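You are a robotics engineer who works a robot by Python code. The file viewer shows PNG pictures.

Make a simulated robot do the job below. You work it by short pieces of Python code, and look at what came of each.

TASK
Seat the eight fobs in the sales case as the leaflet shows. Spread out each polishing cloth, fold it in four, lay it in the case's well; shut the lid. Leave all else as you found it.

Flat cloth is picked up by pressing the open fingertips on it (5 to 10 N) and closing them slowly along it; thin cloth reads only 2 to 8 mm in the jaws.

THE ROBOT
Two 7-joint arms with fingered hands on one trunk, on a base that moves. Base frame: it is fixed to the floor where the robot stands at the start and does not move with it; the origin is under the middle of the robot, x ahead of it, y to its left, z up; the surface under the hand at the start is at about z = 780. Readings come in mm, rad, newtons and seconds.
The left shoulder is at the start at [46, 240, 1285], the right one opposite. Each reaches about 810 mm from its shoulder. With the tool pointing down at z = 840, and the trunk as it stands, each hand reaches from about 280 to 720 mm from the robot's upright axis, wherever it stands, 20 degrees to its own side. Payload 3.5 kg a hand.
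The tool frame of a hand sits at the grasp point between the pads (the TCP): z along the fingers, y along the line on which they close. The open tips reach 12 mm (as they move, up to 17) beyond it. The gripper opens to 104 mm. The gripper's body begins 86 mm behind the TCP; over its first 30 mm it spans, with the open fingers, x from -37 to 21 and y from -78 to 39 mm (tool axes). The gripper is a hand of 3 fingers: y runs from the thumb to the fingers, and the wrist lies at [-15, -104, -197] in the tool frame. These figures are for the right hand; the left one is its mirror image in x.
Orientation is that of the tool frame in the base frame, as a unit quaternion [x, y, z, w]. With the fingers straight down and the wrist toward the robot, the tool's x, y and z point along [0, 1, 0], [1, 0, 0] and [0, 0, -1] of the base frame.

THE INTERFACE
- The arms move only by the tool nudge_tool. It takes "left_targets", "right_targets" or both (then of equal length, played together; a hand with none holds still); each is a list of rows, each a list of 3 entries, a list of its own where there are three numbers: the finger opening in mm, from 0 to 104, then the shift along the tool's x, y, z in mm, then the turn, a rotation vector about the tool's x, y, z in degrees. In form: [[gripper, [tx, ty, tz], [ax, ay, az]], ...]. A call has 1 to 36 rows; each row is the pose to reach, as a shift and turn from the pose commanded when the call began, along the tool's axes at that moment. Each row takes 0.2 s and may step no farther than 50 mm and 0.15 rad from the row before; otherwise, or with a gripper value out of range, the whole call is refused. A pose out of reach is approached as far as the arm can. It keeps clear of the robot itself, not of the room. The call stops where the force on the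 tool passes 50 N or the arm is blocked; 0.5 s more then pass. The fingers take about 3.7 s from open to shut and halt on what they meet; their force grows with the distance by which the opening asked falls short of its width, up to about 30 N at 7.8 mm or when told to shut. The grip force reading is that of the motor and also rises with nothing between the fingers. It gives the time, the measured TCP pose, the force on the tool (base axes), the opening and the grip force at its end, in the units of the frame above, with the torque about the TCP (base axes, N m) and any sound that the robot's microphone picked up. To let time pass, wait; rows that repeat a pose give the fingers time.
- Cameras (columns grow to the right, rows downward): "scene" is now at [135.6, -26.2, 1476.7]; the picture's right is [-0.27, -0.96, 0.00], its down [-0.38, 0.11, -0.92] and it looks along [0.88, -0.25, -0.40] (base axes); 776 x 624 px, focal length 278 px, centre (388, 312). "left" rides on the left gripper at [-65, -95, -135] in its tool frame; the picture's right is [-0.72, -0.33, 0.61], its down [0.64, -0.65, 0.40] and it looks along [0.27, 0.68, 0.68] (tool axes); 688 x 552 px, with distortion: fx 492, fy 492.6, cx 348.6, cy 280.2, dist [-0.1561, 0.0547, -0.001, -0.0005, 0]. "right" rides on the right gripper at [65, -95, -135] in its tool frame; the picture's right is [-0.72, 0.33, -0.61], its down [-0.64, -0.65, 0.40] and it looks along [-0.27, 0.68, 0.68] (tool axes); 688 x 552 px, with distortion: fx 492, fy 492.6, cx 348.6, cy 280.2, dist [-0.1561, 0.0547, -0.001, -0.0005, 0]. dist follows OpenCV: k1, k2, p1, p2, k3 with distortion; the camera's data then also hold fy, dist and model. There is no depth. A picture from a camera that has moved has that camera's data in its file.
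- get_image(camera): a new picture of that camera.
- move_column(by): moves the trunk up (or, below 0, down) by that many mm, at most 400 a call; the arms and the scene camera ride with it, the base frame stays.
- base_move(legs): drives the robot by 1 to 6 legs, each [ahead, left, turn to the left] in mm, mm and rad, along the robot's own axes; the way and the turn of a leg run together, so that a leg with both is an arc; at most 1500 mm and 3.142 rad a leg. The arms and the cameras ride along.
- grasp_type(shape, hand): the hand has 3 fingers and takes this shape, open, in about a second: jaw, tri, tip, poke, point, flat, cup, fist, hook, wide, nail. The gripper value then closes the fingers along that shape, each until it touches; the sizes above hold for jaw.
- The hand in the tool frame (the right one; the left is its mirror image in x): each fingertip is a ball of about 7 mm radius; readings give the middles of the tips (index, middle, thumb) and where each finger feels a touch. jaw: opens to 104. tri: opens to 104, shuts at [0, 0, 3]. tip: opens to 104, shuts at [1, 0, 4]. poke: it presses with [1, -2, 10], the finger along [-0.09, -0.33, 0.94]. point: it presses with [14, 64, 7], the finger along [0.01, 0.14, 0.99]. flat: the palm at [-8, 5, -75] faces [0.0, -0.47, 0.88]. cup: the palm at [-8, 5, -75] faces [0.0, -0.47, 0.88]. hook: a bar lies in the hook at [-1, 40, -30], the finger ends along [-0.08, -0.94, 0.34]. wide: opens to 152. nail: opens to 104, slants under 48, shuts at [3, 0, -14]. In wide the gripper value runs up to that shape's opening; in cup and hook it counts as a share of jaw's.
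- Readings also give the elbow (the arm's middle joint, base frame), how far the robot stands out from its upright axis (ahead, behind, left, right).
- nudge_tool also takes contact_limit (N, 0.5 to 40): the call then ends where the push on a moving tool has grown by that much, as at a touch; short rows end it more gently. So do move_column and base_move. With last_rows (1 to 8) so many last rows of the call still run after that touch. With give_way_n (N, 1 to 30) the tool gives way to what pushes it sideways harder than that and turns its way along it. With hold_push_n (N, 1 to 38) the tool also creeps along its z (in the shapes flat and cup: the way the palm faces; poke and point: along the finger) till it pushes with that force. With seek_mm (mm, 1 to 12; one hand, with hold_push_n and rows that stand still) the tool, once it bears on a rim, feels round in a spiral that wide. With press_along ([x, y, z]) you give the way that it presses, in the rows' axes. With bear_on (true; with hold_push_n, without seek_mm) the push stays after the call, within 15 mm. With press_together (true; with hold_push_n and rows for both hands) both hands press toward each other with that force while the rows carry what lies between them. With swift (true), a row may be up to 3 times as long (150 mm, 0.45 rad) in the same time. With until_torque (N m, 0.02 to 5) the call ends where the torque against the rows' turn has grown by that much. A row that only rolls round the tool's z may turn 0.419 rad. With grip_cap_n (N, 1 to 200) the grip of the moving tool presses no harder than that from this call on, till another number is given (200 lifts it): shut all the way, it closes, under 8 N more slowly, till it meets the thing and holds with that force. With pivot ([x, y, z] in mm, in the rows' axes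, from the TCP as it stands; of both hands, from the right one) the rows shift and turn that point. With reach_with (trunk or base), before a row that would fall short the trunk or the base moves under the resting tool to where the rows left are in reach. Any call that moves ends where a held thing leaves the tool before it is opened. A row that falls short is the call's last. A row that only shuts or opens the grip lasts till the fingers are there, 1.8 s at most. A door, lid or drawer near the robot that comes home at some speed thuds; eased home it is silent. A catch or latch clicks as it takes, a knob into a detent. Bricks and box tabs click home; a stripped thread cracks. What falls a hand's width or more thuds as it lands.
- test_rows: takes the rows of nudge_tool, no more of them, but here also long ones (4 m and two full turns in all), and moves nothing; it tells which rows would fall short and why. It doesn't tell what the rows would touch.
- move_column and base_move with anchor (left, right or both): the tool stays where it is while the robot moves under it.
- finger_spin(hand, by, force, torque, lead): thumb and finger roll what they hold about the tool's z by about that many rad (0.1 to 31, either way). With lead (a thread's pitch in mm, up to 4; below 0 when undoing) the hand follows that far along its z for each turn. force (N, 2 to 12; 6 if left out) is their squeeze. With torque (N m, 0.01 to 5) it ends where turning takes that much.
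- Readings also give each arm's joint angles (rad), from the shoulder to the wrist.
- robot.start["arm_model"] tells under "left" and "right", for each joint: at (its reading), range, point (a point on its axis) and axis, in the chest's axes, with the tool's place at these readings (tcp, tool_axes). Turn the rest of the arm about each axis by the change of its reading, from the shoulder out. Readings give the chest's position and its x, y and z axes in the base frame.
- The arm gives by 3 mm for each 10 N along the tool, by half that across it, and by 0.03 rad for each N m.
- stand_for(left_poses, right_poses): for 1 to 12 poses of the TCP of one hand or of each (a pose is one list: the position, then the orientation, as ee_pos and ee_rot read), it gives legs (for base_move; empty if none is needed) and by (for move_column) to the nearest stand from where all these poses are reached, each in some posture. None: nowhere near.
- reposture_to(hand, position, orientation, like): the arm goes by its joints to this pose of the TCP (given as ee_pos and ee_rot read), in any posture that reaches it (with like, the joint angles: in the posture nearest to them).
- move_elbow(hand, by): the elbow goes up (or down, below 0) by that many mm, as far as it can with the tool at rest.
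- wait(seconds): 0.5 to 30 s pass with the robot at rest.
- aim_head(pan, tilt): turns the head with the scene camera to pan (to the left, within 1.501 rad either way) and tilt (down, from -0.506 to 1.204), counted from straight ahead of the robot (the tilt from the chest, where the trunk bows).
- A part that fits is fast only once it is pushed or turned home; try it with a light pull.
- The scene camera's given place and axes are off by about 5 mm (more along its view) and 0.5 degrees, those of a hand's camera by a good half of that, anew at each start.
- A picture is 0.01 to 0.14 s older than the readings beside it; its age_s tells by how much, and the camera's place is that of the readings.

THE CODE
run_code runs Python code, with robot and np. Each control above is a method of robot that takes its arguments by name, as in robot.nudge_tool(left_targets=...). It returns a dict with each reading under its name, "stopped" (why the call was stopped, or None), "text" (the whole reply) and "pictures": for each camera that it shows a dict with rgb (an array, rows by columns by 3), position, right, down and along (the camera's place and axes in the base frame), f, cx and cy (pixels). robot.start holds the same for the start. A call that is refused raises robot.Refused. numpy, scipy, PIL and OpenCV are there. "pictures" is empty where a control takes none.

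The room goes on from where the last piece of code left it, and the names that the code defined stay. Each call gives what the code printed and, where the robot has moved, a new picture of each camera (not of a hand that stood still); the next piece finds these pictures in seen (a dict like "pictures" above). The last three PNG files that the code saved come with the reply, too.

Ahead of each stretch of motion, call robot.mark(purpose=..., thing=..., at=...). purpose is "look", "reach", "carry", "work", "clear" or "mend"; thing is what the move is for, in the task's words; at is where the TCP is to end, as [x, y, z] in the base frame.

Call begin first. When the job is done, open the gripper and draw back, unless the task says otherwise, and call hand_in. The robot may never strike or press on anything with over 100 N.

Request:
begin()

```text
The code runs in /workdir/runs/start0.
time: 0.0
left_ee_pos: [506.9, 254.4, 1183.4]
left_ee_rot: [0.707, 0.707, 0.0, 0.0]
left_wrist_force: [0.0, 0.0, 0.0]
left_wrist_torque: [0.0, 0.0, 0.0]
left_finger_gap: 103.6
left_grasp_force: 0.1
left_shape: jaw
left_fingertips: [[-6.9, 58.0, 3.7], [11.2, 59.3, 3.9], [-0.1, -59.3, 1.7]]
left_joint angles: [1.173, 0.747, -0.592, 1.963, 0.899, -1.85, 0.726]
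left_elbow: [264.0, 434.0, 1201.0]
right_ee_pos: [495.8, -275.7, 1155.6]
right_ee_rot: [0.707, 0.707, 0.001, 0.001]
right_wrist_force: [0.0, 0.0, 0.0]
right_wrist_torque: [0.0, 0.0, 0.0]
right_finger_gap: 103.6
right_grasp_force: 0.1
right_shape: jaw
right_fingertips: [[5.3, 58.0, 2.9], [-11.5, 59.4, 4.3], [-0.3, -59.9, 2.2]]
right_joint angles: [1.246, 0.984, -0.836, 2.032, -2.114, 1.607, -2.311]
right_elbow: [224.0, -480.0, 1231.9]
trunk travel left (down, up): [-381.0, 373.0]
robot x, y, heading: [-2.6, -1.3, -0.006]
stands out: [580.0, 240.0, 510.0, 560.0]
chest position: [25.9, -0.0, 1286.8]
chest axes: [[0.9974, 0.0, -0.0719], [0.0, 1.0, 0.0], [0.0719, 0.0, 0.9974]]
head pan, tilt: [-0.276, 0.408]
at 0 s; pictures: scene, right, left
```

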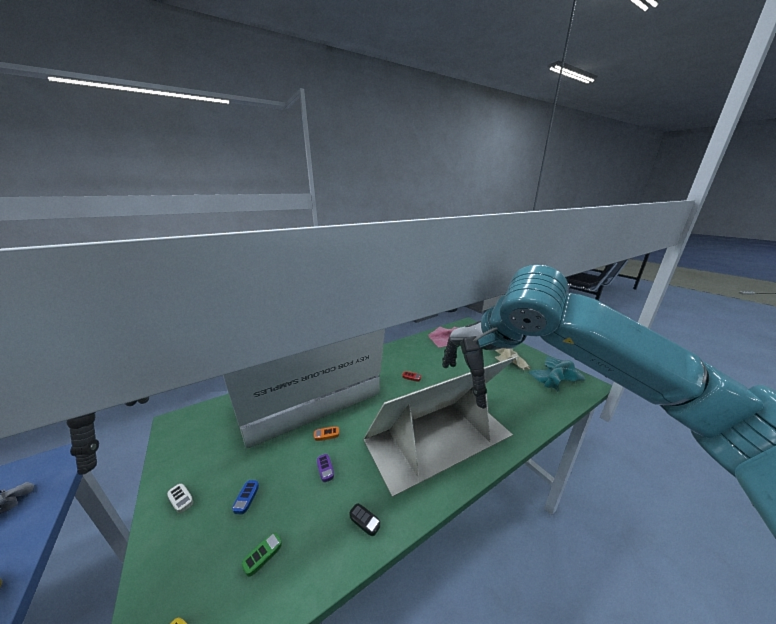

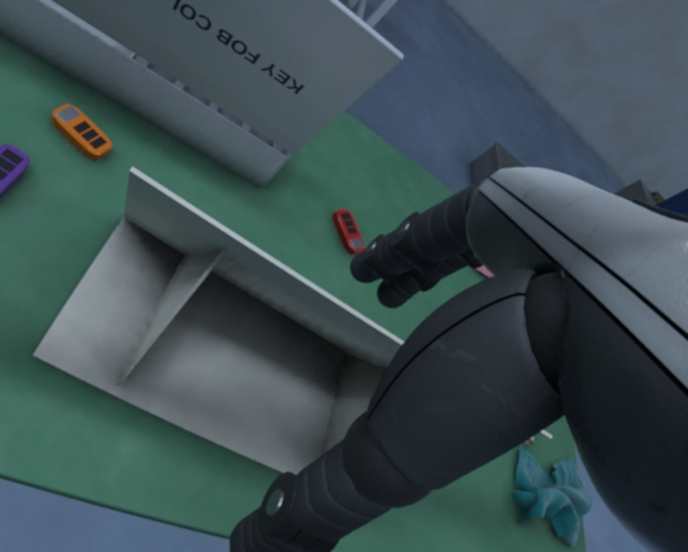

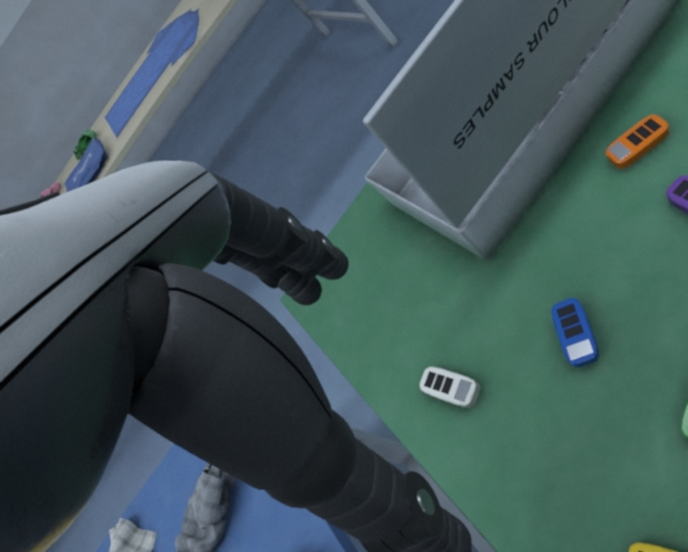

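```python
import numpy as np, cv2, json
from PIL import Image
s=robot.start
print(s.keys())
for k,v in s['pictures'].items():
    print(k,{a:(b if a!='rgb' else b.shape) for a,b in v.items()})
print(json.dumps(s['arm_model'],default=lambda x: np.array(x).tolist()))
im=Image.fromarray(s['pictures']['scene']['rgb'])
im.resize((1552,1248),Image.LANCZOS).save('a.png')
import os; print(os.listdir('.'))
print([m for m in dir(robot) if not m.startswith('_')])
```

```text
dict_keys(['stopped', 'text', 'time', 'left_ee_pos', 'left_ee_rot', 'left_wrist_force', 'left_wrist_torque', 'left_finger_gap', 'left_grasp_force', 'left_shape', 'left_fingertips', 'left_joint angles', 'left_elbow', 'right_ee_pos', 'right_ee_rot', 'right_wrist_force', 'right_wrist_torque', 'right_finger_gap', 'right_grasp_force', 'right_shape', 'right_fingertips', 'right_joint angles', 'right_elbow', 'trunk travel left (down, up)', 'robot x, y, heading', 'stands out', 'chest position', 'chest axes', 'head pan, tilt', 'pictures', 'arm_model'])
scene {'position': array([ 135.6,  -26.2, 1476.7]), 'right': array([-0.2729, -0.962 ,  0.    ]), 'down': array([-0.3816,  0.1082, -0.918 ]), 'along': array([ 0.8831, -0.2505, -0.3966]), 'f': 277.5, 'cx': 388.0, 'cy': 312.0, 'age_s': 0.045, 'rgb': (624, 776, 3)}
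right {'position': array([ 400.7, -210.3, 1290.3]), 'right': array([ 0.3237, -0.7205,  0.6132]), 'down': array([-0.6531, -0.6391, -0.4062]), 'along': array([ 0.6845, -0.269 , -0.6775]), 'f': 492.0, 'cx': 348.6, 'cy': 280.2, 'fy': 492.6, 'dist': array([-0.1561,  0.0547, -0.001 , -0.0005,  0.    ]), 'model': 'radial', 'age_s': 0.048, 'rgb': (552, 688, 3)}
left {'position': array([ 411.8,  189.1, 1317.4]), 'right': array([-0.3281, -0.7181, -0.6137]), 'down': array([-0.652 ,  0.6423, -0.4029]), 'along': array([ 0.6836,  0.268 , -0.6789]), 'f': 492.0, 'cx': 348.6, 'cy': 280.2, 'fy': 492.6, 'dist': array([-0.1561,  0.0547, -0.001 , -0.0005,  0.    ]), 'model': 'radial', 'age_s': 0.048, 'rgb': (552, 688, 3)}
{"left": {"at": [1.17286, 0.74683, -0.59114, 1.96402, 0.89797, -1.85057, 0.72606], "range": [[-1.15192, 2.96706], [-0.40143, 2.56563], [-2.56563, 2.56563], [0.03491, 2.51327], [-2.86234, 2.86234], [-2.00713, 2.00713], [-3.00197, 3.00197]], "point": [[20.0, 173.5, 0.0], [20.0, 240.5, 0.0], [81.2, 302.0, -25.7], [243.3, 433.6, -68.0], [300.8, 390.3, -8.1], [369.0, 269.5, 120.7], [405.1, 269.5, 79.2]], "axis": [[0.0, -1.0, 0.0], [0.3876, 0.0, 0.9218], [-0.6765, -0.6793, 0.2844], [0.3039, -0.6093, -0.7324], [-0.3604, 0.638, -0.6804], [-0.5003, -0.7479, -0.4363], [-0.6571, -0.0002, 0.7538]], "slides": [false, false, false, false, false, false, false], "tcp": [487.2, 254.5, -68.6], "tool_axes": [[-0.0002, 1.0, 0.0001], [0.9975, 0.0002, 0.0712], [0.0712, 0.0001, -0.9975]]}, "right": {"at": [1.24634, 0.98402, -0.83514, 2.03104, -2.11359, 1.60727, -2.31134], "range": [[-1.15192, 2.96706], [-0.40143, 2.56563], [-2.56563, 2.56563], [0.03491, 2.51327], [-2.86234, 2.86234], [-2.00713, 2.00713], [-3.00197, 3.00197]], "point": [[20.0, -173.5, 0.0], [20.0, -240.5, 0.0], [67.5, -315.9, -16.0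], [201.2, -479.9, -40.6], [268.0, -430.4, 2.5], [359.4, -290.7, 91.8], [395.6, -290.7, 50.5]], "axis": [[0.0, -1.0, 0.0], [-0.3188, 0.0, -0.9478], [0.5247, -0.8328, -0.1765], [-0.2933, -0.3715, 0.8809], [0.483, 0.7376, 0.4719], [-0.555, 0.6747, -0.4866], [0.6593, 0.0, -0.7519]], "slides": [false, false, false, false, false, false, false], "tcp": [478.1, -275.6, -97.2], "tool_axes": [[0.0, 1.0, 0.0], [0.9973, 0.0, 0.074], [0.074, 0.0, -0.9973]]}}
['now.json', '.link', '.new', 'a.png', '.mark', '.shown', 'printed.txt', 'pics']
['Refused', 'start']
at 0 s; pictures: a.png
```

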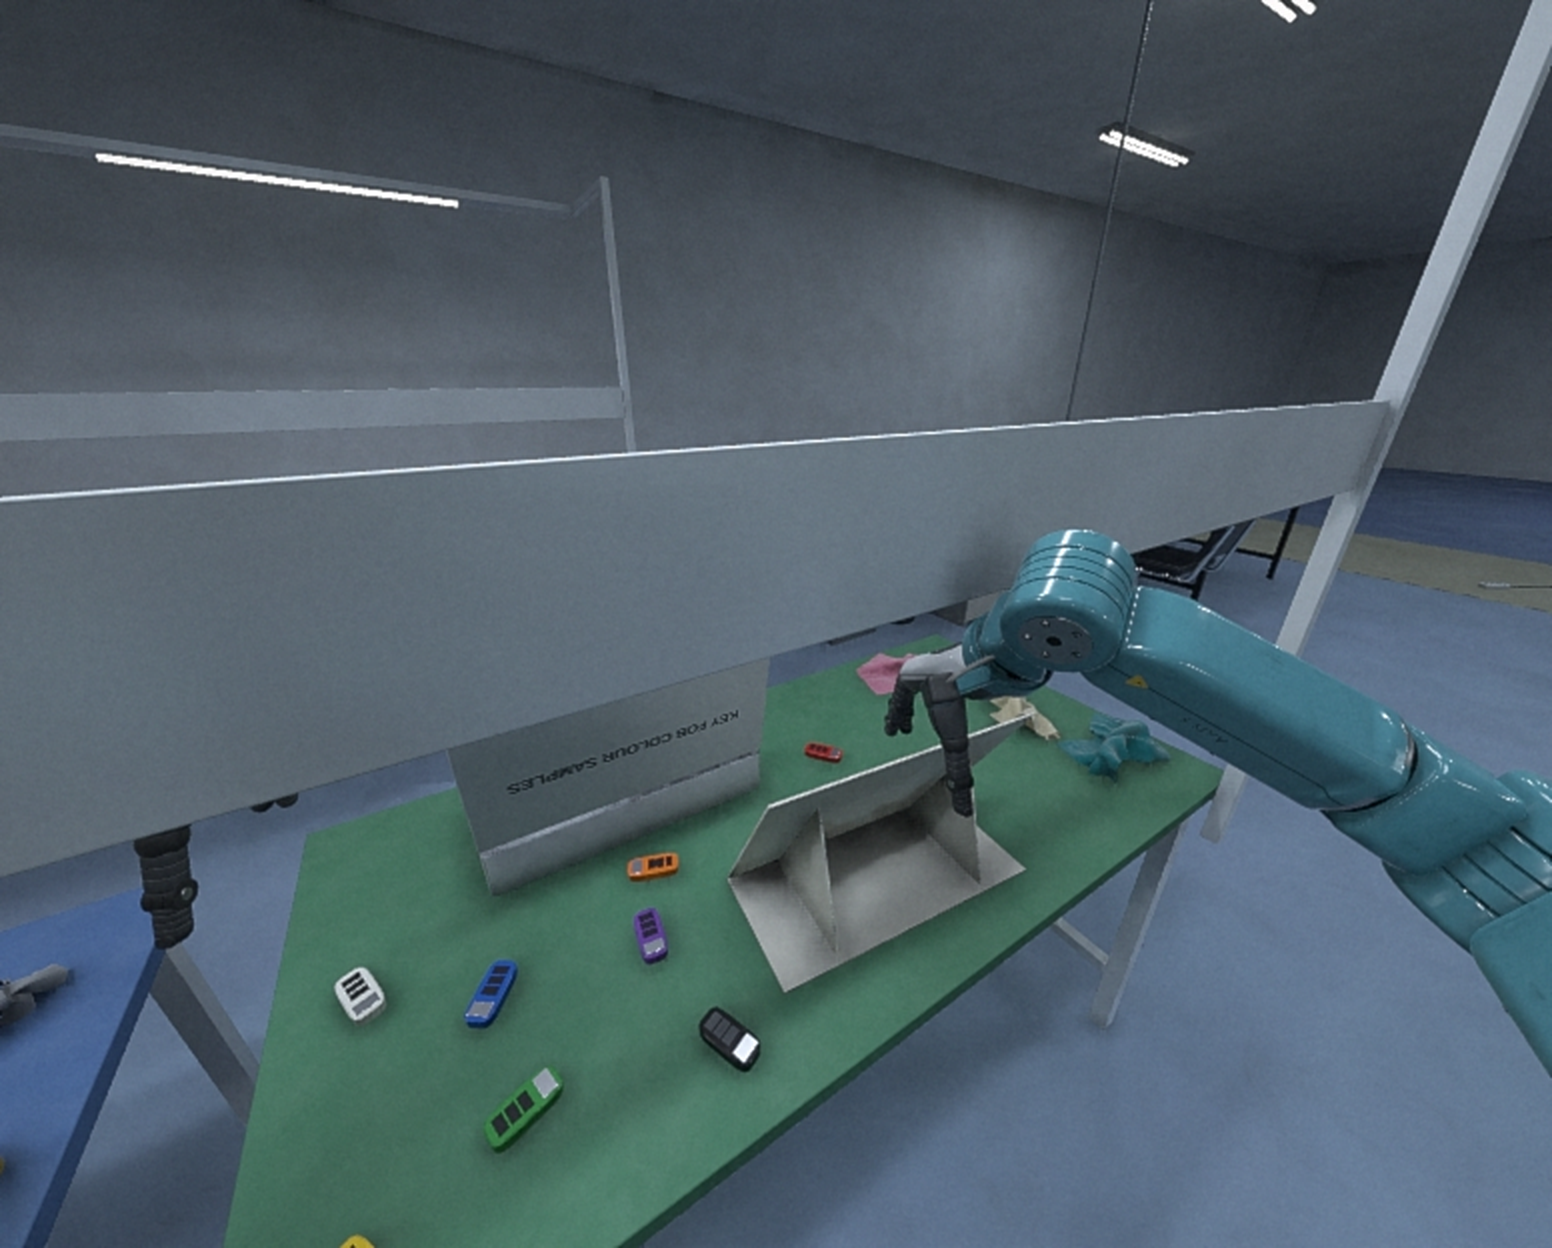

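```python
from scipy.spatial.transform import Rotation as Rot
np.set_printoptions(precision=1,suppress=True,linewidth=150)
def Kmat(p): return np.array([[p['f'],0,p['cx']],[0,p.get('fy',p['f']),p['cy']],[0,0,1.]])
def ray(p,uv):
    uv=np.array(uv,float).reshape(-1,1,2)
    d=p.get('dist',None)
    n=cv2.undistortPointsIter(uv,Kmat(p),np.array(d,float) if d is not None else None,None,None,(cv2.TERM_CRITERIA_COUNT|cv2.TERM_CRITERIA_EPS,50,1e-9)).reshape(-1,2)
    r=n[:,:1]*p['right']+n[:,1:]*p['down']+p['along']
    return r
def onz(p,uv,z=780):
    r=ray(p,uv); t=(z-p['position'][2])/r[:,2]
    return np.squeeze(p['position']+t[:,None]*r)
def proj(p,P):
    P=np.array(P,float).reshape(-1,3)-p['position']
    c=np.stack([P@p['right'],P@p['down'],P@p['along']],1)
    d=p.get('dist',None)
    uv,_=cv2.projectPoints(c,np.zeros(3),np.zeros(3),Kmat(p),np.array(d,float) if d is not None else None)
    return np.squeeze(uv)
def tri(obs):
    A=np.zeros((3,3));b=np.zeros(3);L=[]
    for p,uv in obs:
        r=ray(p,uv)[0];r/=np.linalg.norm(r);M=np.eye(3)-np.outer(r,r);A+=M;b+=M@p['position'];L.append((M,p['position']))
    X=np.linalg.solve(A,b)
    return X,[round(float(np.linalg.norm(M@(X-o))),1) for M,o in L]
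S0=s['pictures']['scene'];L0=s['pictures']['left'];R0=s['pictures']['right']
print('orange',tri([(S0,(326.5,433)),(L0,(637,140)),(R0,(81,130))]))
print('white',tri([(S0,(180,497)),(L0,(448,386))]))
print('blue',tri([(S0,(245.5,496)),(L0,(575,331))]))
print('red',tri([(S0,(411.5,376)),(R0,(349,231))]))
for n,uv in dict(farleft=(153,416),left2=(113,622),near1=(314,622),nearright=(610,386),farright=(470,318),case_l=(246,447),case_r=(380,394),st1=(393,495),st2=(512,434),st3=(365,440),pink=(442,337),cream=(512,358),teal=(557,374),black=(365,519),green=(262,554),purple=(325,467),yellow=(178,622)).items():
    print(n,onz(S0,uv))
print('lid corner L',tri([(S0,(225,374)),(L0,(365,121))]))
print('post base', onz(S0,(606,419),0),onz(S0,(552,512),0))
for uv in [(0,249),(350,223),(694,201),(0,439),(350,336),(680,244)]: print(uv,ray(S0,uv)*100)
```

```text
orange (array([785.5, -18.1, 803.6]), [4.7, 3.7, 1.6])
white (array([683.6, 334.8, 810.3]), [3.4, 3.4])
blue (array([642.3, 184.2, 811.6]), [3.1, 3.1])
red (array([ 989.7, -369. ,  797.3]), [5.4, 5.4])
farleft [1049.2  542.6  780. ]
left2 [491.9 377.3 780. ]
near1 [395.  36. 780.]
nearright [  747.2 -1102.9   780. ]
farright [1464.3 -916.9  780. ]
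case_l [827.3 217.1 780. ]
case_r [ 947.4 -225.2  780. ]
st1 [ 571.2 -162.8  780. ]
st2 [ 652.2 -577.2  780. ]
st3 [ 755.6 -128.9  780. ]
pink [1292.1 -648.3  780. ]
cream [1021.6 -867.2  780. ]
teal [ 867.  -966.6  780. ]
black [535.7 -84.2 780. ]
green [528.  137.1 780. ]
purple [696.3  -4.5 780. ]
yellow [460.6 266.9 780. ]
lid corner L (array([ 787. ,  203.2, 1072.4]), [4.1, 4.1])
post base [ 1161.8 -1923.8     0. ] [  759.1 -1060.3     0. ]
(0, 249) [[135.1 107.  -18.8]]
(350, 223) [[104.3 -15.3 -10.2]]
(694, 201) [[  73.5 -135.5   -2.9]]
(0, 439) [[109.  114.4 -81.7]]
(350, 336) [[ 88.7 -10.9 -47.6]]
(680, 244) [[  68.9 -128.9  -17.2]]
at 0 s; pictures: none, as the robot has not moved
```

```python
robot.mark(purpose="look",thing="way round the bench to the sales case",at=[507,254,1183])
r1=robot.aim_head(pan=1.1,tilt=0.55)
print(r1['text'])
S1=r1['pictures'].get('scene') or robot.get_image(camera='scene')['pictures']['scene']
Image.fromarray(S1['rgb']).resize((1552,1248),Image.LANCZOS).save('a.png')
r2=robot.aim_head(pan=-1.3,tilt=0.55)
S2=r2['pictures'].get('scene') or robot.get_image(camera='scene')['pictures']['scene']
Image.fromarray(S2['rgb']).resize((1552,1248),Image.LANCZOS).save('b.png')
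```

```text
time: 1.9
left_ee_pos: [506.9, 254.4, 1183.4]
left_ee_rot: [0.707, 0.707, 0.0, 0.0]
left_wrist_force: [0.1, -0.2, 0.1]
left_wrist_torque: [0.02, 0.01, 0.0]
left_finger_gap: 103.6
left_grasp_force: 0.1
left_shape: jaw
left_fingertips: [[-6.9, 58.0, 3.7], [11.2, 59.3, 3.9], [-0.1, -59.3, 1.7]]
left_joint angles: [1.173, 0.747, -0.592, 1.963, 0.899, -1.85, 0.726]
left_elbow: [264.0, 434.0, 1201.0]
right_ee_pos: [495.8, -275.7, 1155.5]
right_ee_rot: [0.707, 0.707, 0.001, 0.001]
right_wrist_force: [0.1, 0.0, 0.0]
right_wrist_torque: [0.01, 0.01, 0.0]
right_finger_gap: 103.6
right_grasp_force: 0.1
right_shape: jaw
right_fingertips: [[5.3, 58.0, 2.9], [-11.5, 59.4, 4.3], [-0.3, -59.9, 2.2]]
right_joint angles: [1.246, 0.984, -0.836, 2.032, -2.114, 1.607, -2.311]
right_elbow: [224.0, -480.0, 1231.9]
trunk travel left (down, up): [-381.0, 373.0]
robot x, y, heading: [-2.6, -1.3, -0.006]
stands out: [580.0, 240.0, 510.0, 560.0]
chest position: [25.9, -0.0, 1286.8]
chest axes: [[0.9974, 0.0, -0.0719], [0.0, 1.0, 0.0], [0.0719, 0.0, 0.9974]]
head pan, tilt: [1.1, 0.55]
at 5 s; pictures: scene, a.png, b.png
```

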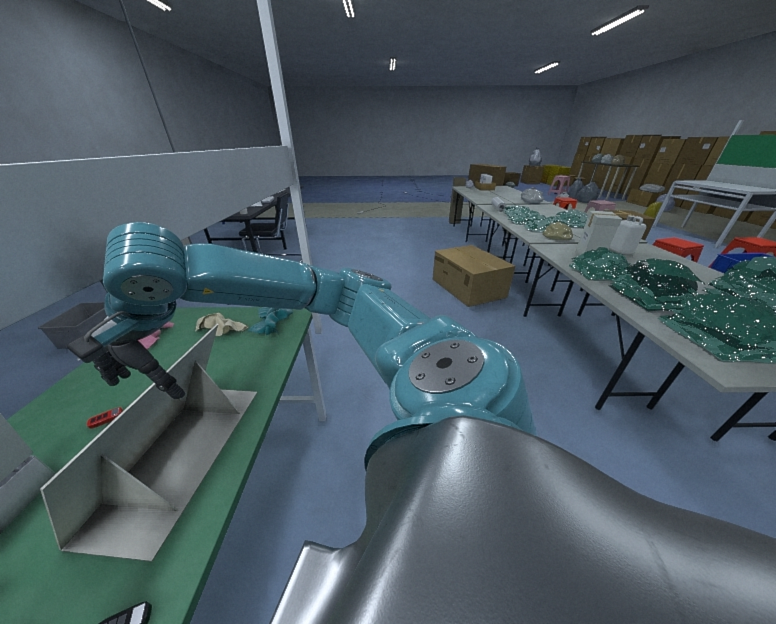

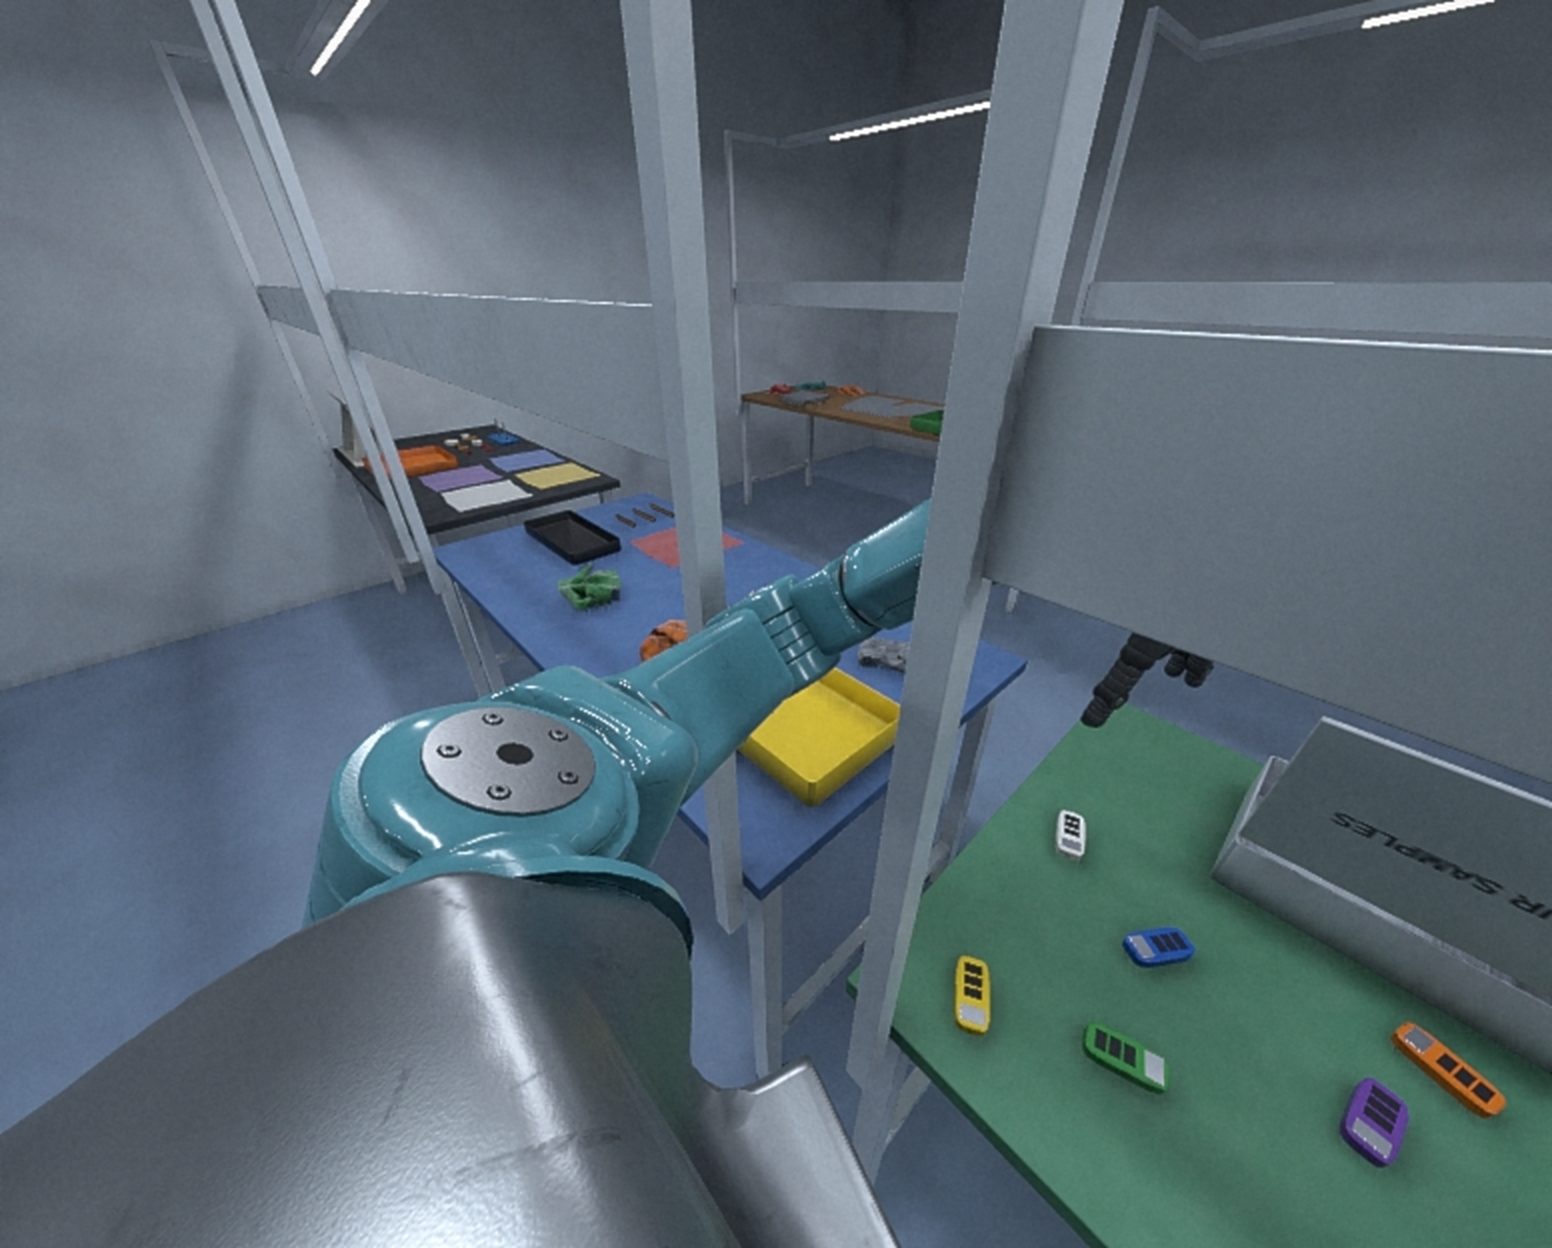

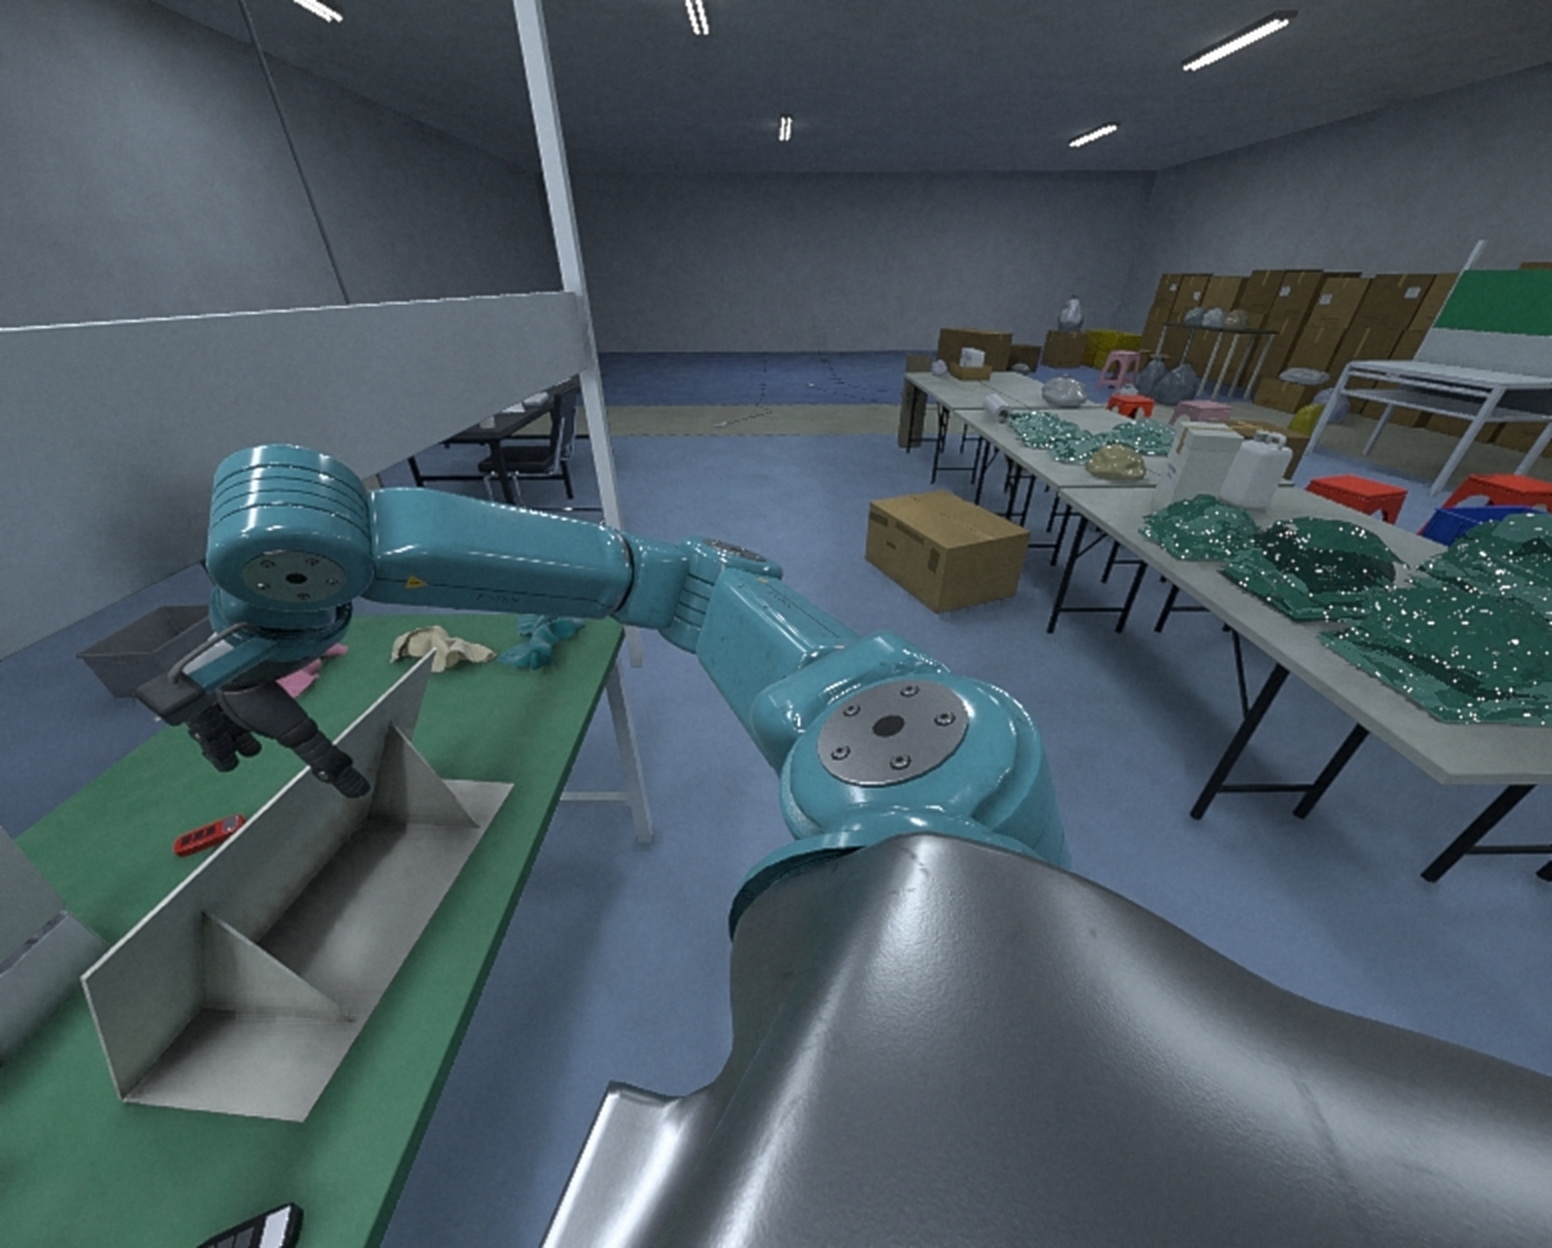

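```python
print(S1['position'],S2['position'])
def az(p,uv):
    r=ray(p,uv)[0]; return round(np.degrees(np.arctan2(r[1],r[0])),1), round(r[2]/np.hypot(r[0],r[1]),3)
print('green post', [az(S1,np.array(u)/2) for u in [(1003,2),(1122,2),(962,280),(1060,280),(923,540),(985,590),(880,820),(930,830),(847,1065),(885,1065)]])
print('blue post', [az(S1,np.array(u)/2) for u in [(622,2),(691,2),(655,350),(710,350),(716,920),(742,920)]])
print('rail', [az(S1,np.array(u)/2) for u in [(1036,326),(986,578),(1550,352),(1550,780)]])
for z in (780,790):
  print('edge',onz(S1,np.array([(850,985),(893,1030),(1090,1246),(1130,705),(930,890)])/2,z))
  print('blue',onz(S1,np.array([(760,890),(1024,662),(440,548)])/2,z))
  print('S2 edge',onz(S2,np.array([(372,1246),(622,622),(350,615)])/2,z))
print('floor',onz(S2,np.array([(647,843),(940,612),(866,560),(1015,595),(1195,820),(1428,880),(1050,632),(130,715),(490,510),(575,498)])/2,0))
print('side table',onz(S2,np.array([(1445,780),(1550,778),(1060,487),(905,373)])/2,750))
print('right post',[az(S2,np.array(u)/2) for u in [(515,2),(540,2),(575,292),(585,368)]], [az(S0,u) for u in [(694,201),(680,244),(608,418)]])
print('fobs', tri([(S0,(180,497)),(L0,(448,386)),(S1,(535.5,417))]),tri([(S0,(245.5,496)),(L0,(575,331)),(S1,(579,473))]))
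```

```text
[  85.5   82.7 1463.3] [  68.2  -89.5 1463.3]
green post [(np.float64(47.1), np.float64(0.29)), (np.float64(39.6), np.float64(0.277)), (np.float64(47.1), np.float64(0.005)), (np.float64(39.5), np.float64(0.005)), (np.float64(47.2), np.float64(-0.406)), (np.float64(40.0), np.float64(-0.488)), (np.float64(47.4), np.float64(-1.186)), (np.float64(40.2), np.float64(-1.172)), (np.float64(46.8), np.float64(-2.628)), (np.float64(38.9), np.float64(-2.499))]
blue post [(np.float64(73.9), np.float64(0.296)), (np.float64(69.1), np.float64(0.3)), (np.float64(74.1), np.float64(-0.089)), (np.float64(69.1), np.float64(-0.09)), (np.float64(73.7), np.float64(-1.671)), (np.float64(69.1), np.float64(-1.691))]
rail [(np.float64(40.6), np.float64(-0.052)), (np.float64(40.1), np.float64(-0.464)), (np.float64(11.5), np.float64(-0.058)), (np.float64(-0.1), np.float64(-0.487))]
edge [[ 308.7  334.7  780. ]
 [ 324.9  276.   780. ]
 [ 374.8   74.5  780. ]
 [1058.7  508.6  780. ]
 [ 467.7  384.7  780. ]]
blue [[ 267.3  486.7  780. ]
 [ 990.7  701.5  780. ]
 [-117.2 1935.2  780. ]]
S2 edge [[  425.6  -119.2   780. ]
 [  720.8 -1077.1   780. ]
 [ 1372.3  -930.7   780. ]]
edge [[ 305.4  331.   790. ]
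 [ 321.4  273.2  790. ]
 [ 370.6   74.6  790. ]
 [1044.5  502.4  790. ]
 [ 462.1  380.3  790. ]]
blue [[ 264.7  480.8  790. ]
 [ 977.5  692.5  790. ]
 [-114.3 1908.1  790. ]]
S2 edge [[  420.4  -118.7   790. ]
 [  711.3 -1062.6   790. ]
 [ 1353.2  -918.4   790. ]]
floor [[  744.3 -1046.8     0. ]
 [  -89.3 -2739.7     0. ]
 [  370.1 -3279.7     0. ]
 [ -484.1 -3042.5     0. ]
 [ -908.2 -1593.2     0. ]
 [-1480.7 -1533.9     0. ]
 [ -617.2 -2682.4     0. ]
 [ 3001.6 -1038.3     0. ]
 [ 3245.9 -3415.2    -0. ]
 [ 2779.9 -3832.7     0. ]]
side table [[ -843.3 -1028.2   750. ]
 [-1018.  -1081.1   750. ]
 [ -461.5 -2570.2   750. ]
 [  417.1 -5914.1   750. ]]
right post [(np.float64(-56.4), np.float64(0.287)), (np.float64(-58.0), np.float64(0.289)), (np.float64(-57.3), np.float64(-0.01)), (np.float64(-57.1), np.float64(-0.112))] [(np.float64(-61.5), np.float64(-0.019)), (np.float64(-61.9), np.float64(-0.117)), (np.float64(-61.8), np.float64(-0.678))]
fobs (array([688.5, 342.3, 802.6]), [7.0, 3.6, 8.4]) (array([642.9, 188.8, 808.9]), [7.0, 3.1, 8.7])
at 5 s; pictures: none, as the robot has not moved
```

```python
AM=robot.start['arm_model']
last=r2
def fk(hand,q,st=None):
    st=st or last
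    m=AM[hand];T=np.eye(4);pts=[]
    for i in range(7):
        a=np.array(m['axis'][i],float);a/=np.linalg.norm(a);p=np.array(m['point'][i],float)
        pts.append((T@np.r_[p,1])[:3])
        Rm=Rot.from_rotvec(a*(q[i]-m['at'][i])).as_matrix();A=np.eye(4);A[:3,:3]=Rm;A[:3,3]=p-Rm@p
        T=T@A
    tcp=(T@np.r_[m['tcp'],1])[:3];Rt=T[:3,:3]@np.array(m['tool_axes']).T
    C=np.array(st['chest axes']).T;c=np.array(st['chest position'])
    return np.array([C@p+c for p in pts]),C@tcp+c,C@Rt
th=np.radians(16.3);nn=np.array([np.cos(th),np.sin(th),0]);tt=np.array([-np.sin(th),np.cos(th),0])
NT=np.array([nn,tt,[0,0,1]])
for h in ('left','right'):
    P,t,Rt=fk(h,last[h+'_joint angles']);print(P@NT.T,NT@t,t)
def pose(hand,st=None):
    st=st or last
    return np.array(st[hand+'_ee_pos'],float),Rot.from_quat(st[hand+'_ee_rot'])
def rel(p0,R0,p,R,g):
    return [float(g),[float(x) for x in R0.inv().apply(np.array(p)-p0)],[float(x) for x in np.degrees((R0.inv()*R).as_rotvec())]]
p0,Rl=pose('left')
rows=[rel(p0,Rl,p0+(nn*40+tt*170)*k/5,Rot.from_euler('z',16*k/5,degrees=True)*Rl,104) for k in range(1,6)]
x=robot.test_rows(left_targets=rows);print(x)
```

```text
[[  92.7  153.7 1285.4]
 [ 111.5  218.  1285.4]
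 [ 185.6  260.4 1255.3]
 [ 374.8  342.2 1201.5]
 [ 421.9  283.3 1257. ]
 [ 462.4  145.6 1380.5]
 [ 494.   136.4 1336.4]] [ 558.   101.9 1183. ] [ 506.9  254.5 1183. ]
[[  -4.7 -179.4 1285.4]
 [ -23.5 -243.7 1285.4]
 [  -0.3 -329.  1266. ]
 [  80.  -523.4 1231.8]
 [ 160.8 -495.3 1269.9]
 [ 293.6 -388.5 1352.2]
 [ 325.4 -397.7 1308.4]] [ 398.4 -403.4 1155.1] [ 495.6 -275.4 1155.1]
{'stopped': None, 'text': 'every row is in reach\nleft fingertips at the last pose, as now bent (base frame): [[555.0, 439.0, 1180.0], [551.0, 456.0, 1179.0], [441.0, 413.0, 1181.0]]', 'every row is in reach': '', 'left fingertips at the last pose, as now bent (base frame)': [[555.0, 439.0, 1180.0], [551.0, 456.0, 1179.0], [441.0, 413.0, 1181.0]], 'pictures': {}}
at 5 s; pictures: scene
```

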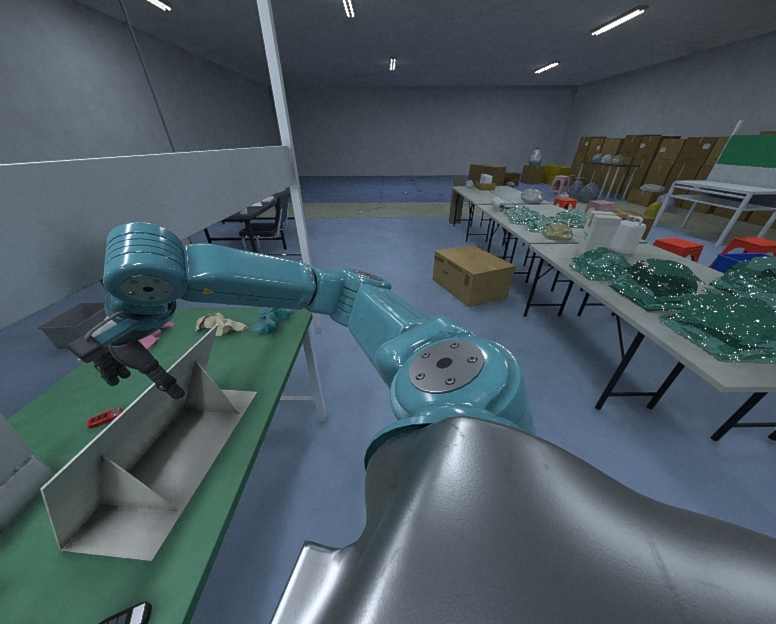

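```python
Sh=np.array([111.5,218,1285.4]);E0=np.array([374.8,342.2,1201.5]);W0=np.array([462.4,145.6,1380.5])
L1=np.linalg.norm(E0-Sh);L2=np.linalg.norm(W0-E0)
def elb(W,sw):
    d=W-Sh;D=np.linalg.norm(d);u=d/D;a=(L1**2-L2**2+D*D)/(2*D);r=np.sqrt(L1**2-a*a)
    dn=np.array([0,0,-1.]);dn=dn-u*(dn@u);dn/=np.linalg.norm(dn);lf=np.cross(u,dn)
    return Sh+a*u+r*(np.cos(sw)*dn+np.sin(sw)*lf)
def segd(A,B,c):
    A=A[:2];B=B[:2];s=np.clip((c-A)@(B-A)/((B-A)@(B-A)),0,1);return np.linalg.norm(A+s*(B-A)-c)
G=np.array([373,192.]);Bp=np.array([373,442.])
def clr(E,W): return [round(min(segd(Sh,E,c),segd(E,W,c))) for c in (G,Bp)]
print(clr(E0,W0))
for W in [W0,[490,175,1380],[490,200,1380],[500,240,1380],[500,280,1380],[500,317,1380]]:
    W=np.array(W,float)
    print(W,[(sw,elb(W,np.radians(sw)).round().tolist(),clr(elb(W,np.radians(sw)),W)) for sw in (55,45,30,15)])
```

```text
[63, 100]
[ 462.4  145.6 1380.5] [(55, [374.0, 352.0, 1213.0], [64, 90]), (45, [376.0, 325.0, 1184.0], [61, 117]), (30, [376.0, 278.0, 1150.0], [49, 164]), (15, [370.0, 224.0, 1128.0], [23, 218])]
[ 490.  175. 1380.] [(55, [367.0, 366.0, 1217.0], [89, 76]), (45, [371.0, 342.0, 1189.0], [85, 100]), (30, [374.0, 296.0, 1156.0], [73, 146]), (15, [373.0, 244.0, 1135.0], [45, 198])]
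[ 490.  200. 1380.] [(55, [356.0, 384.0, 1217.0], [99, 61]), (45, [362.0, 359.0, 1189.0], [96, 84]), (30, [368.0, 314.0, 1155.0], [86, 128]), (15, [371.0, 262.0, 1134.0], [61, 180])]
[ 500.  240. 1380.] [(55, [341.0, 404.0, 1219.0], [125, 49]), (45, [349.0, 381.0, 1191.0], [122, 65]), (30, [359.0, 338.0, 1159.0], [112, 105]), (15, [367.0, 287.0, 1138.0], [88, 155])]
[ 500.  280. 1380.] [(55, [322.0, 425.0, 1220.0], [149, 45]), (45, [333.0, 403.0, 1193.0], [146, 55]), (30, [347.0, 362.0, 1160.0], [137, 84]), (15, [360.0, 313.0, 1140.0], [114, 130])]
[ 500.  317. 1380.] [(55, [306.0, 442.0, 1222.0], [174, 37]), (45, [318.0, 421.0, 1195.0], [171, 46]), (30, [335.0, 381.0, 1163.0], [163, 70]), (15, [352.0, 334.0, 1143.0], [137, 109])]
at 5 s; pictures: none, as the robot has not moved
```

```python
from scipy.spatial.transform import Slerp
WR={'left':np.array([15,-104,-197.]),'right':np.array([-15,-104,-197.])}
def upd(r):
    global last
    last=r;return r
def show(r=None,hands=('left','right')):
    r=r or last
    print('t',r.get('time'),'stopped',r['stopped'],'| base',r['robot x, y, heading'],'chest',r['chest position'])
    for h in hands:
        print(h,r[h+'_ee_pos'],r[h+'_ee_rot'],'F',r[h+'_wrist_force'],'gap',r[h+'_finger_gap'],'gf',r[h+'_grasp_force'],'q',r[h+'_joint angles'],'el',r[h+'_elbow'])
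    known=('time','left_ee','right_ee','left_wrist','right_wrist','left_finger','right_finger','left_grasp','right_grasp','left_shape','right_shape','left_joint','right_joint','left_elbow','right_elbow','trunk travel','robot x','stands out','chest ','head pan')
    for l in r['text'].split('\n'):
        if not l.startswith(known): print('  >>',l)
Rdown=Rot.from_quat([0.70710678,0.70710678,0,0])
def wristpath(hand,W1,R1,n,g=104):
    p0,R0=pose(hand);W0=p0+R0.apply(WR[hand]);sl=Slerp([0,1],Rot.concatenate([R0,R1]));rows=[]
    for k in range(1,n+1):
        u=k/n;R=sl(u);rows.append(rel(p0,R0,W0+(W1-W0)*u-R.apply(WR[hand]),R,g))
    return rows
p0,Rl=pose('left');Wn=p0+Rl.apply(WR['left']);print(NT@Wn)
R1=Rot.from_euler('z',5,degrees=True)*Rot.from_euler('y',-35,degrees=True)*Rdown
W1=NT.T@np.array([492,175,1375.])
rows=wristpath('left',W1,R1,7)
print(robot.test_rows(left_targets=rows)['text'])
robot.mark(purpose="clear",thing="left arm, out from behind the bench's post",at=list(W1-R1.apply(WR['left'])))
upd(robot.nudge_tool(left_targets=rows,contact_limit=8));show(hands=['left'])
P,t,_=fk('left',last['left_joint angles']);print(P@NT.T, clr(NT@P[3],NT@P[5]))
```

```text
[ 462.3  145.5 1380.4]
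every row is in reach
left fingertips at the last pose, as now bent (base frame): [[671.0, 307.0, 1304.0], [671.0, 324.0, 1304.0], [575.0, 304.0, 1238.0]]
t 11.5 stopped None | base [-2.6, -1.3, -0.006] chest [25.9, -0.1, 1286.8]
left [621.5, 308.6, 1273.1] [0.645, 0.703, 0.222, 0.202] F [-0.3, -0.9, -0.3] gap 103.6 gf 0.0 q [1.14, 0.785, -0.541, 1.862, 0.478, -1.321, 0.66] el [254.0, 443.0, 1199.0]
  >> left joints allow a turn about the tool's z of: [2.443, -2.793]
[[  92.7  153.6 1285.4]
 [ 111.5  217.9 1285.4]
 [ 183.3  263.5 1254.6]
 [ 368.   354.  1199.1]
 [ 425.8  303.1 1252.4]
 [ 491.5  175.  1375.2]
 [ 542.8  164.9 1358.2]] [88, 88]
at 11 s; pictures: scene, left
```

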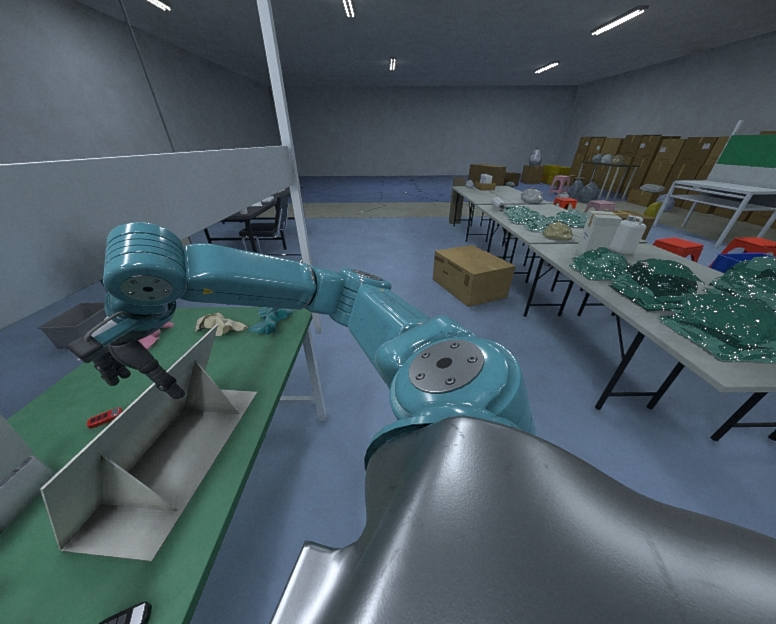

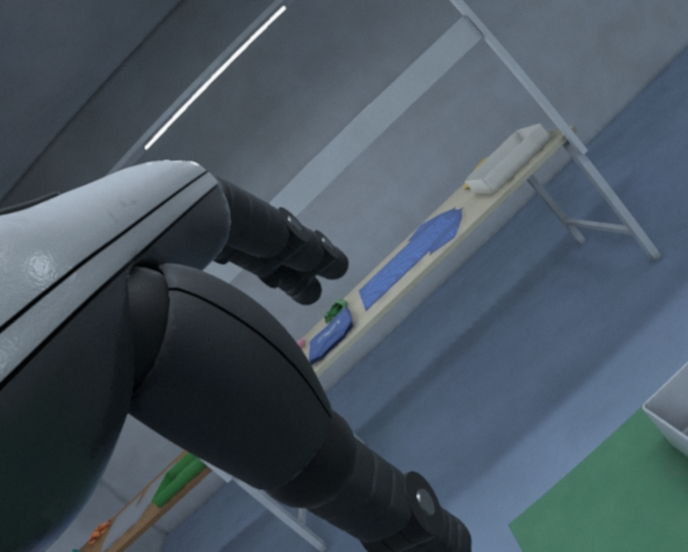

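```python
def chk():
    P,t,_=fk('left',last['left_joint angles']);print('E',NT@P[3],'W',NT@P[5],'tcp',NT@t, clr(NT@P[3],NT@P[5]))
upd(robot.move_elbow(hand='left',by=-47));show(hands=['left']);chk()
R1=Rot.from_euler('z',12,degrees=True)*Rot.from_euler('y',-38,degrees=True)*Rdown
rows=wristpath('left',NT.T@np.array([500,245,1372.]),R1,4)
upd(robot.nudge_tool(left_targets=rows,contact_limit=8));show(hands=['left']);chk()
```

```text
t 12.4 stopped None | base [-2.6, -1.3, -0.006] chest [25.9, -0.2, 1287.2]
left [622.0, 308.0, 1273.1] [0.645, 0.703, 0.222, 0.202] F [-0.1, -1.0, -0.2] gap 103.6 gf 0.0 q [1.009, 0.536, -0.237, 1.861, 0.337, -1.433, 0.389] el [274.0, 388.0, 1153.0]
E [ 372.2  296.  1152.8] W [ 491.9  175.3 1375.2] tcp [ 683.6  121.8 1273.3] [73, 146]
t 16.8 stopped None | base [-2.6, -1.3, -0.006] chest [25.8, -0.0, 1287.2]
left [612.4, 403.8, 1281.1] [0.596, 0.733, 0.254, 0.206] F [0.4, -1.3, -0.9] gap 103.6 gf 0.0 q [0.927, 0.67, -0.094, 1.838, 0.368, -1.337, 0.353] el [244.0, 426.0, 1151.0]
  >> left joints allow a turn about the tool's z of: [2.443, -2.793]
E [ 353.9  340.  1151.2] W [ 498.9  246.8 1371.6] tcp [ 701.2  215.9 1281.3] [114, 104]
at 17 s; pictures: scene, left
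```

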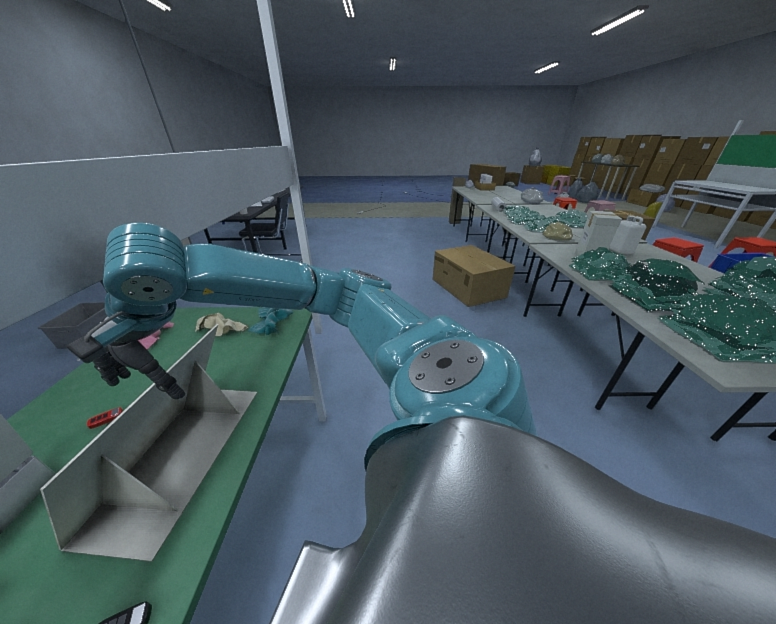

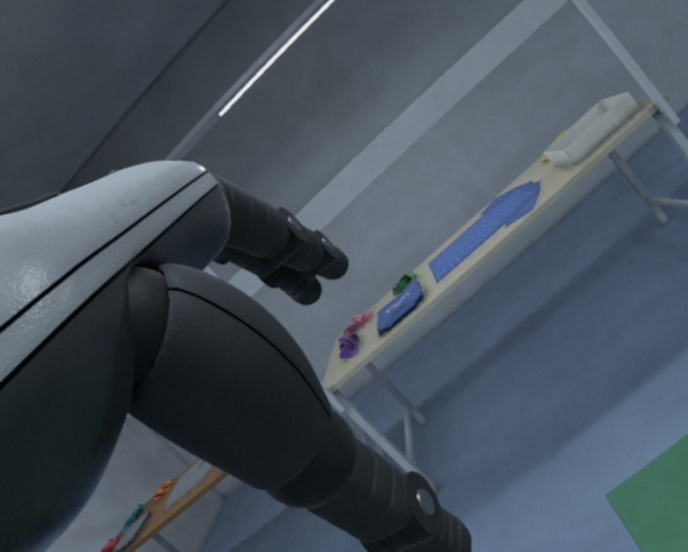

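```python
upd(robot.move_elbow(hand='left',by=-18));chk()
R1=Rot.from_euler('z',16.3,degrees=True)*Rot.from_euler('y',-38,degrees=True)*Rdown
rows=wristpath('left',NT.T@np.array([480,338,1365.]),R1,4)
upd(robot.nudge_tool(left_targets=rows,contact_limit=8));show(hands=['left']);chk()
robot.mark(purpose="look",thing="gap between the posts",at=last['left_ee_pos'])
upd(robot.aim_head(pan=0.9,tilt=0.45))
S3=robot.get_image(camera='scene')['pictures']['scene']
```

```text
E [ 359.9  307.  1136.1] W [ 499.   246.6 1371.3] tcp [ 701.1  215.9 1280.7] [100, 136]
t 22.5 stopped None | base [-2.6, -1.3, -0.006] chest [25.9, 0.1, 1286.7]
left [564.9, 501.5, 1273.3] [0.568, 0.757, 0.259, 0.195] F [0.2, -1.4, -1.1] gap 103.6 gf 0.1 q [0.785, 0.675, 0.26, 1.85, 0.44, -1.37, 0.113] el [218.0, 435.0, 1129.0]
  >> left joints allow a turn about the tool's z of: [2.618, -3.316]
E [ 331.2  356.2 1128.8] W [ 479.6  338.4 1365.4] tcp [ 682.9  323.3 1273.5] [158, 90]
at 25 s; pictures: scene, left
```

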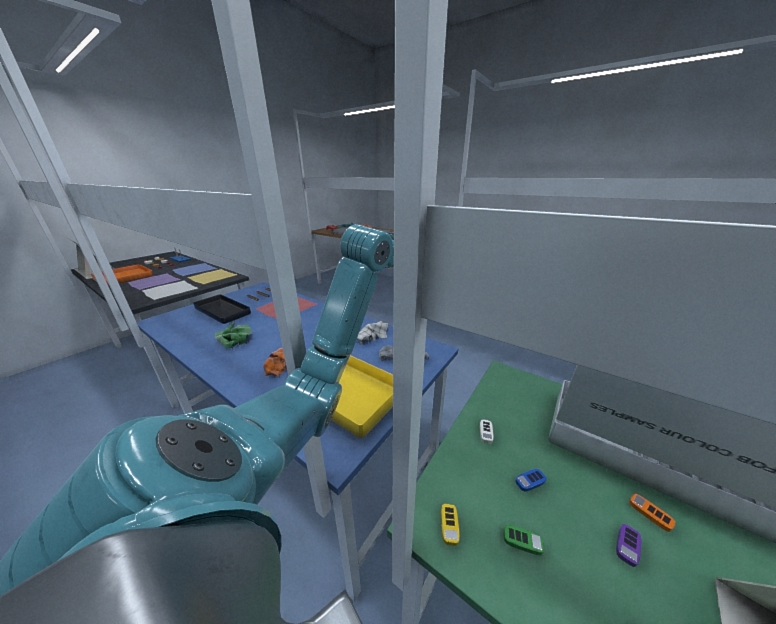

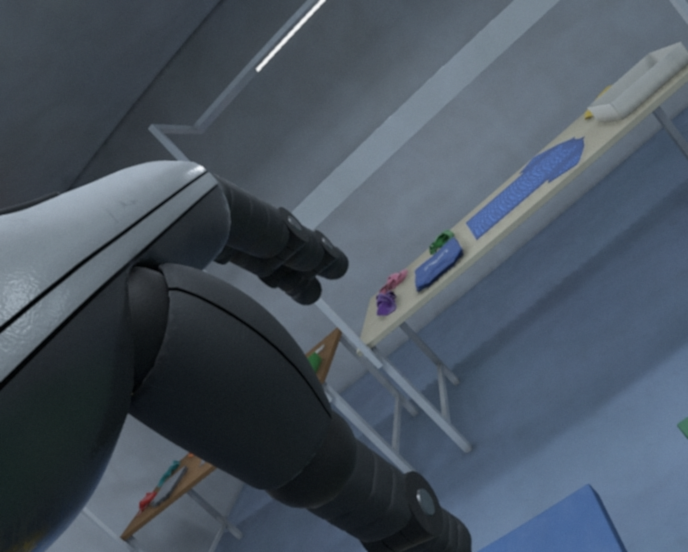

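```python
def leg_to(x,y,h,cur=None):
    bx,by,bh=cur if cur is not None else last['robot x, y, heading']
    d=np.array([x-bx,y-by]);c,s_=np.cos(bh),np.sin(bh)
    return [float(c*d[0]+s_*d[1]),float(-s_*d[0]+c*d[1]),float((h-bh+np.pi)%(2*np.pi)-np.pi)]
b=np.array(last['robot x, y, heading']);tg=b[:2]-420*nn[:2]
robot.mark(purpose="clear",thing="left arm, out from between the posts",at=list(np.array(last['left_ee_pos'])-420*nn))
upd(robot.base_move(legs=[leg_to(tg[0],tg[1],b[2])],contact_limit=8));show();print(last['stands out'])
```

```text
t 33.7 stopped None | base [-404.1, -120.3, -0.006] chest [-375.6, -119.7, 1286.7]
left [165.8, 379.1, 1273.8] [0.569, 0.756, 0.258, 0.195] F [-0.5, -1.1, -0.1] gap 103.6 gf 0.1 q [0.785, 0.675, 0.258, 1.85, 0.44, -1.37, 0.113] el [-181.0, 314.0, 1129.0]
right [93.1, -397.6, 1155.8] [0.709, 0.705, 0.001, 0.001] F [-0.8, 0.1, 0.2] gap 103.6 gf 0.0 q [1.246, 0.984, -0.834, 2.032, -2.114, 1.607, -2.311] el [-179.0, -600.0, 1232.0]
[620.0, 240.0, 540.0, 560.0]
at 34 s; pictures: scene, right, left
```

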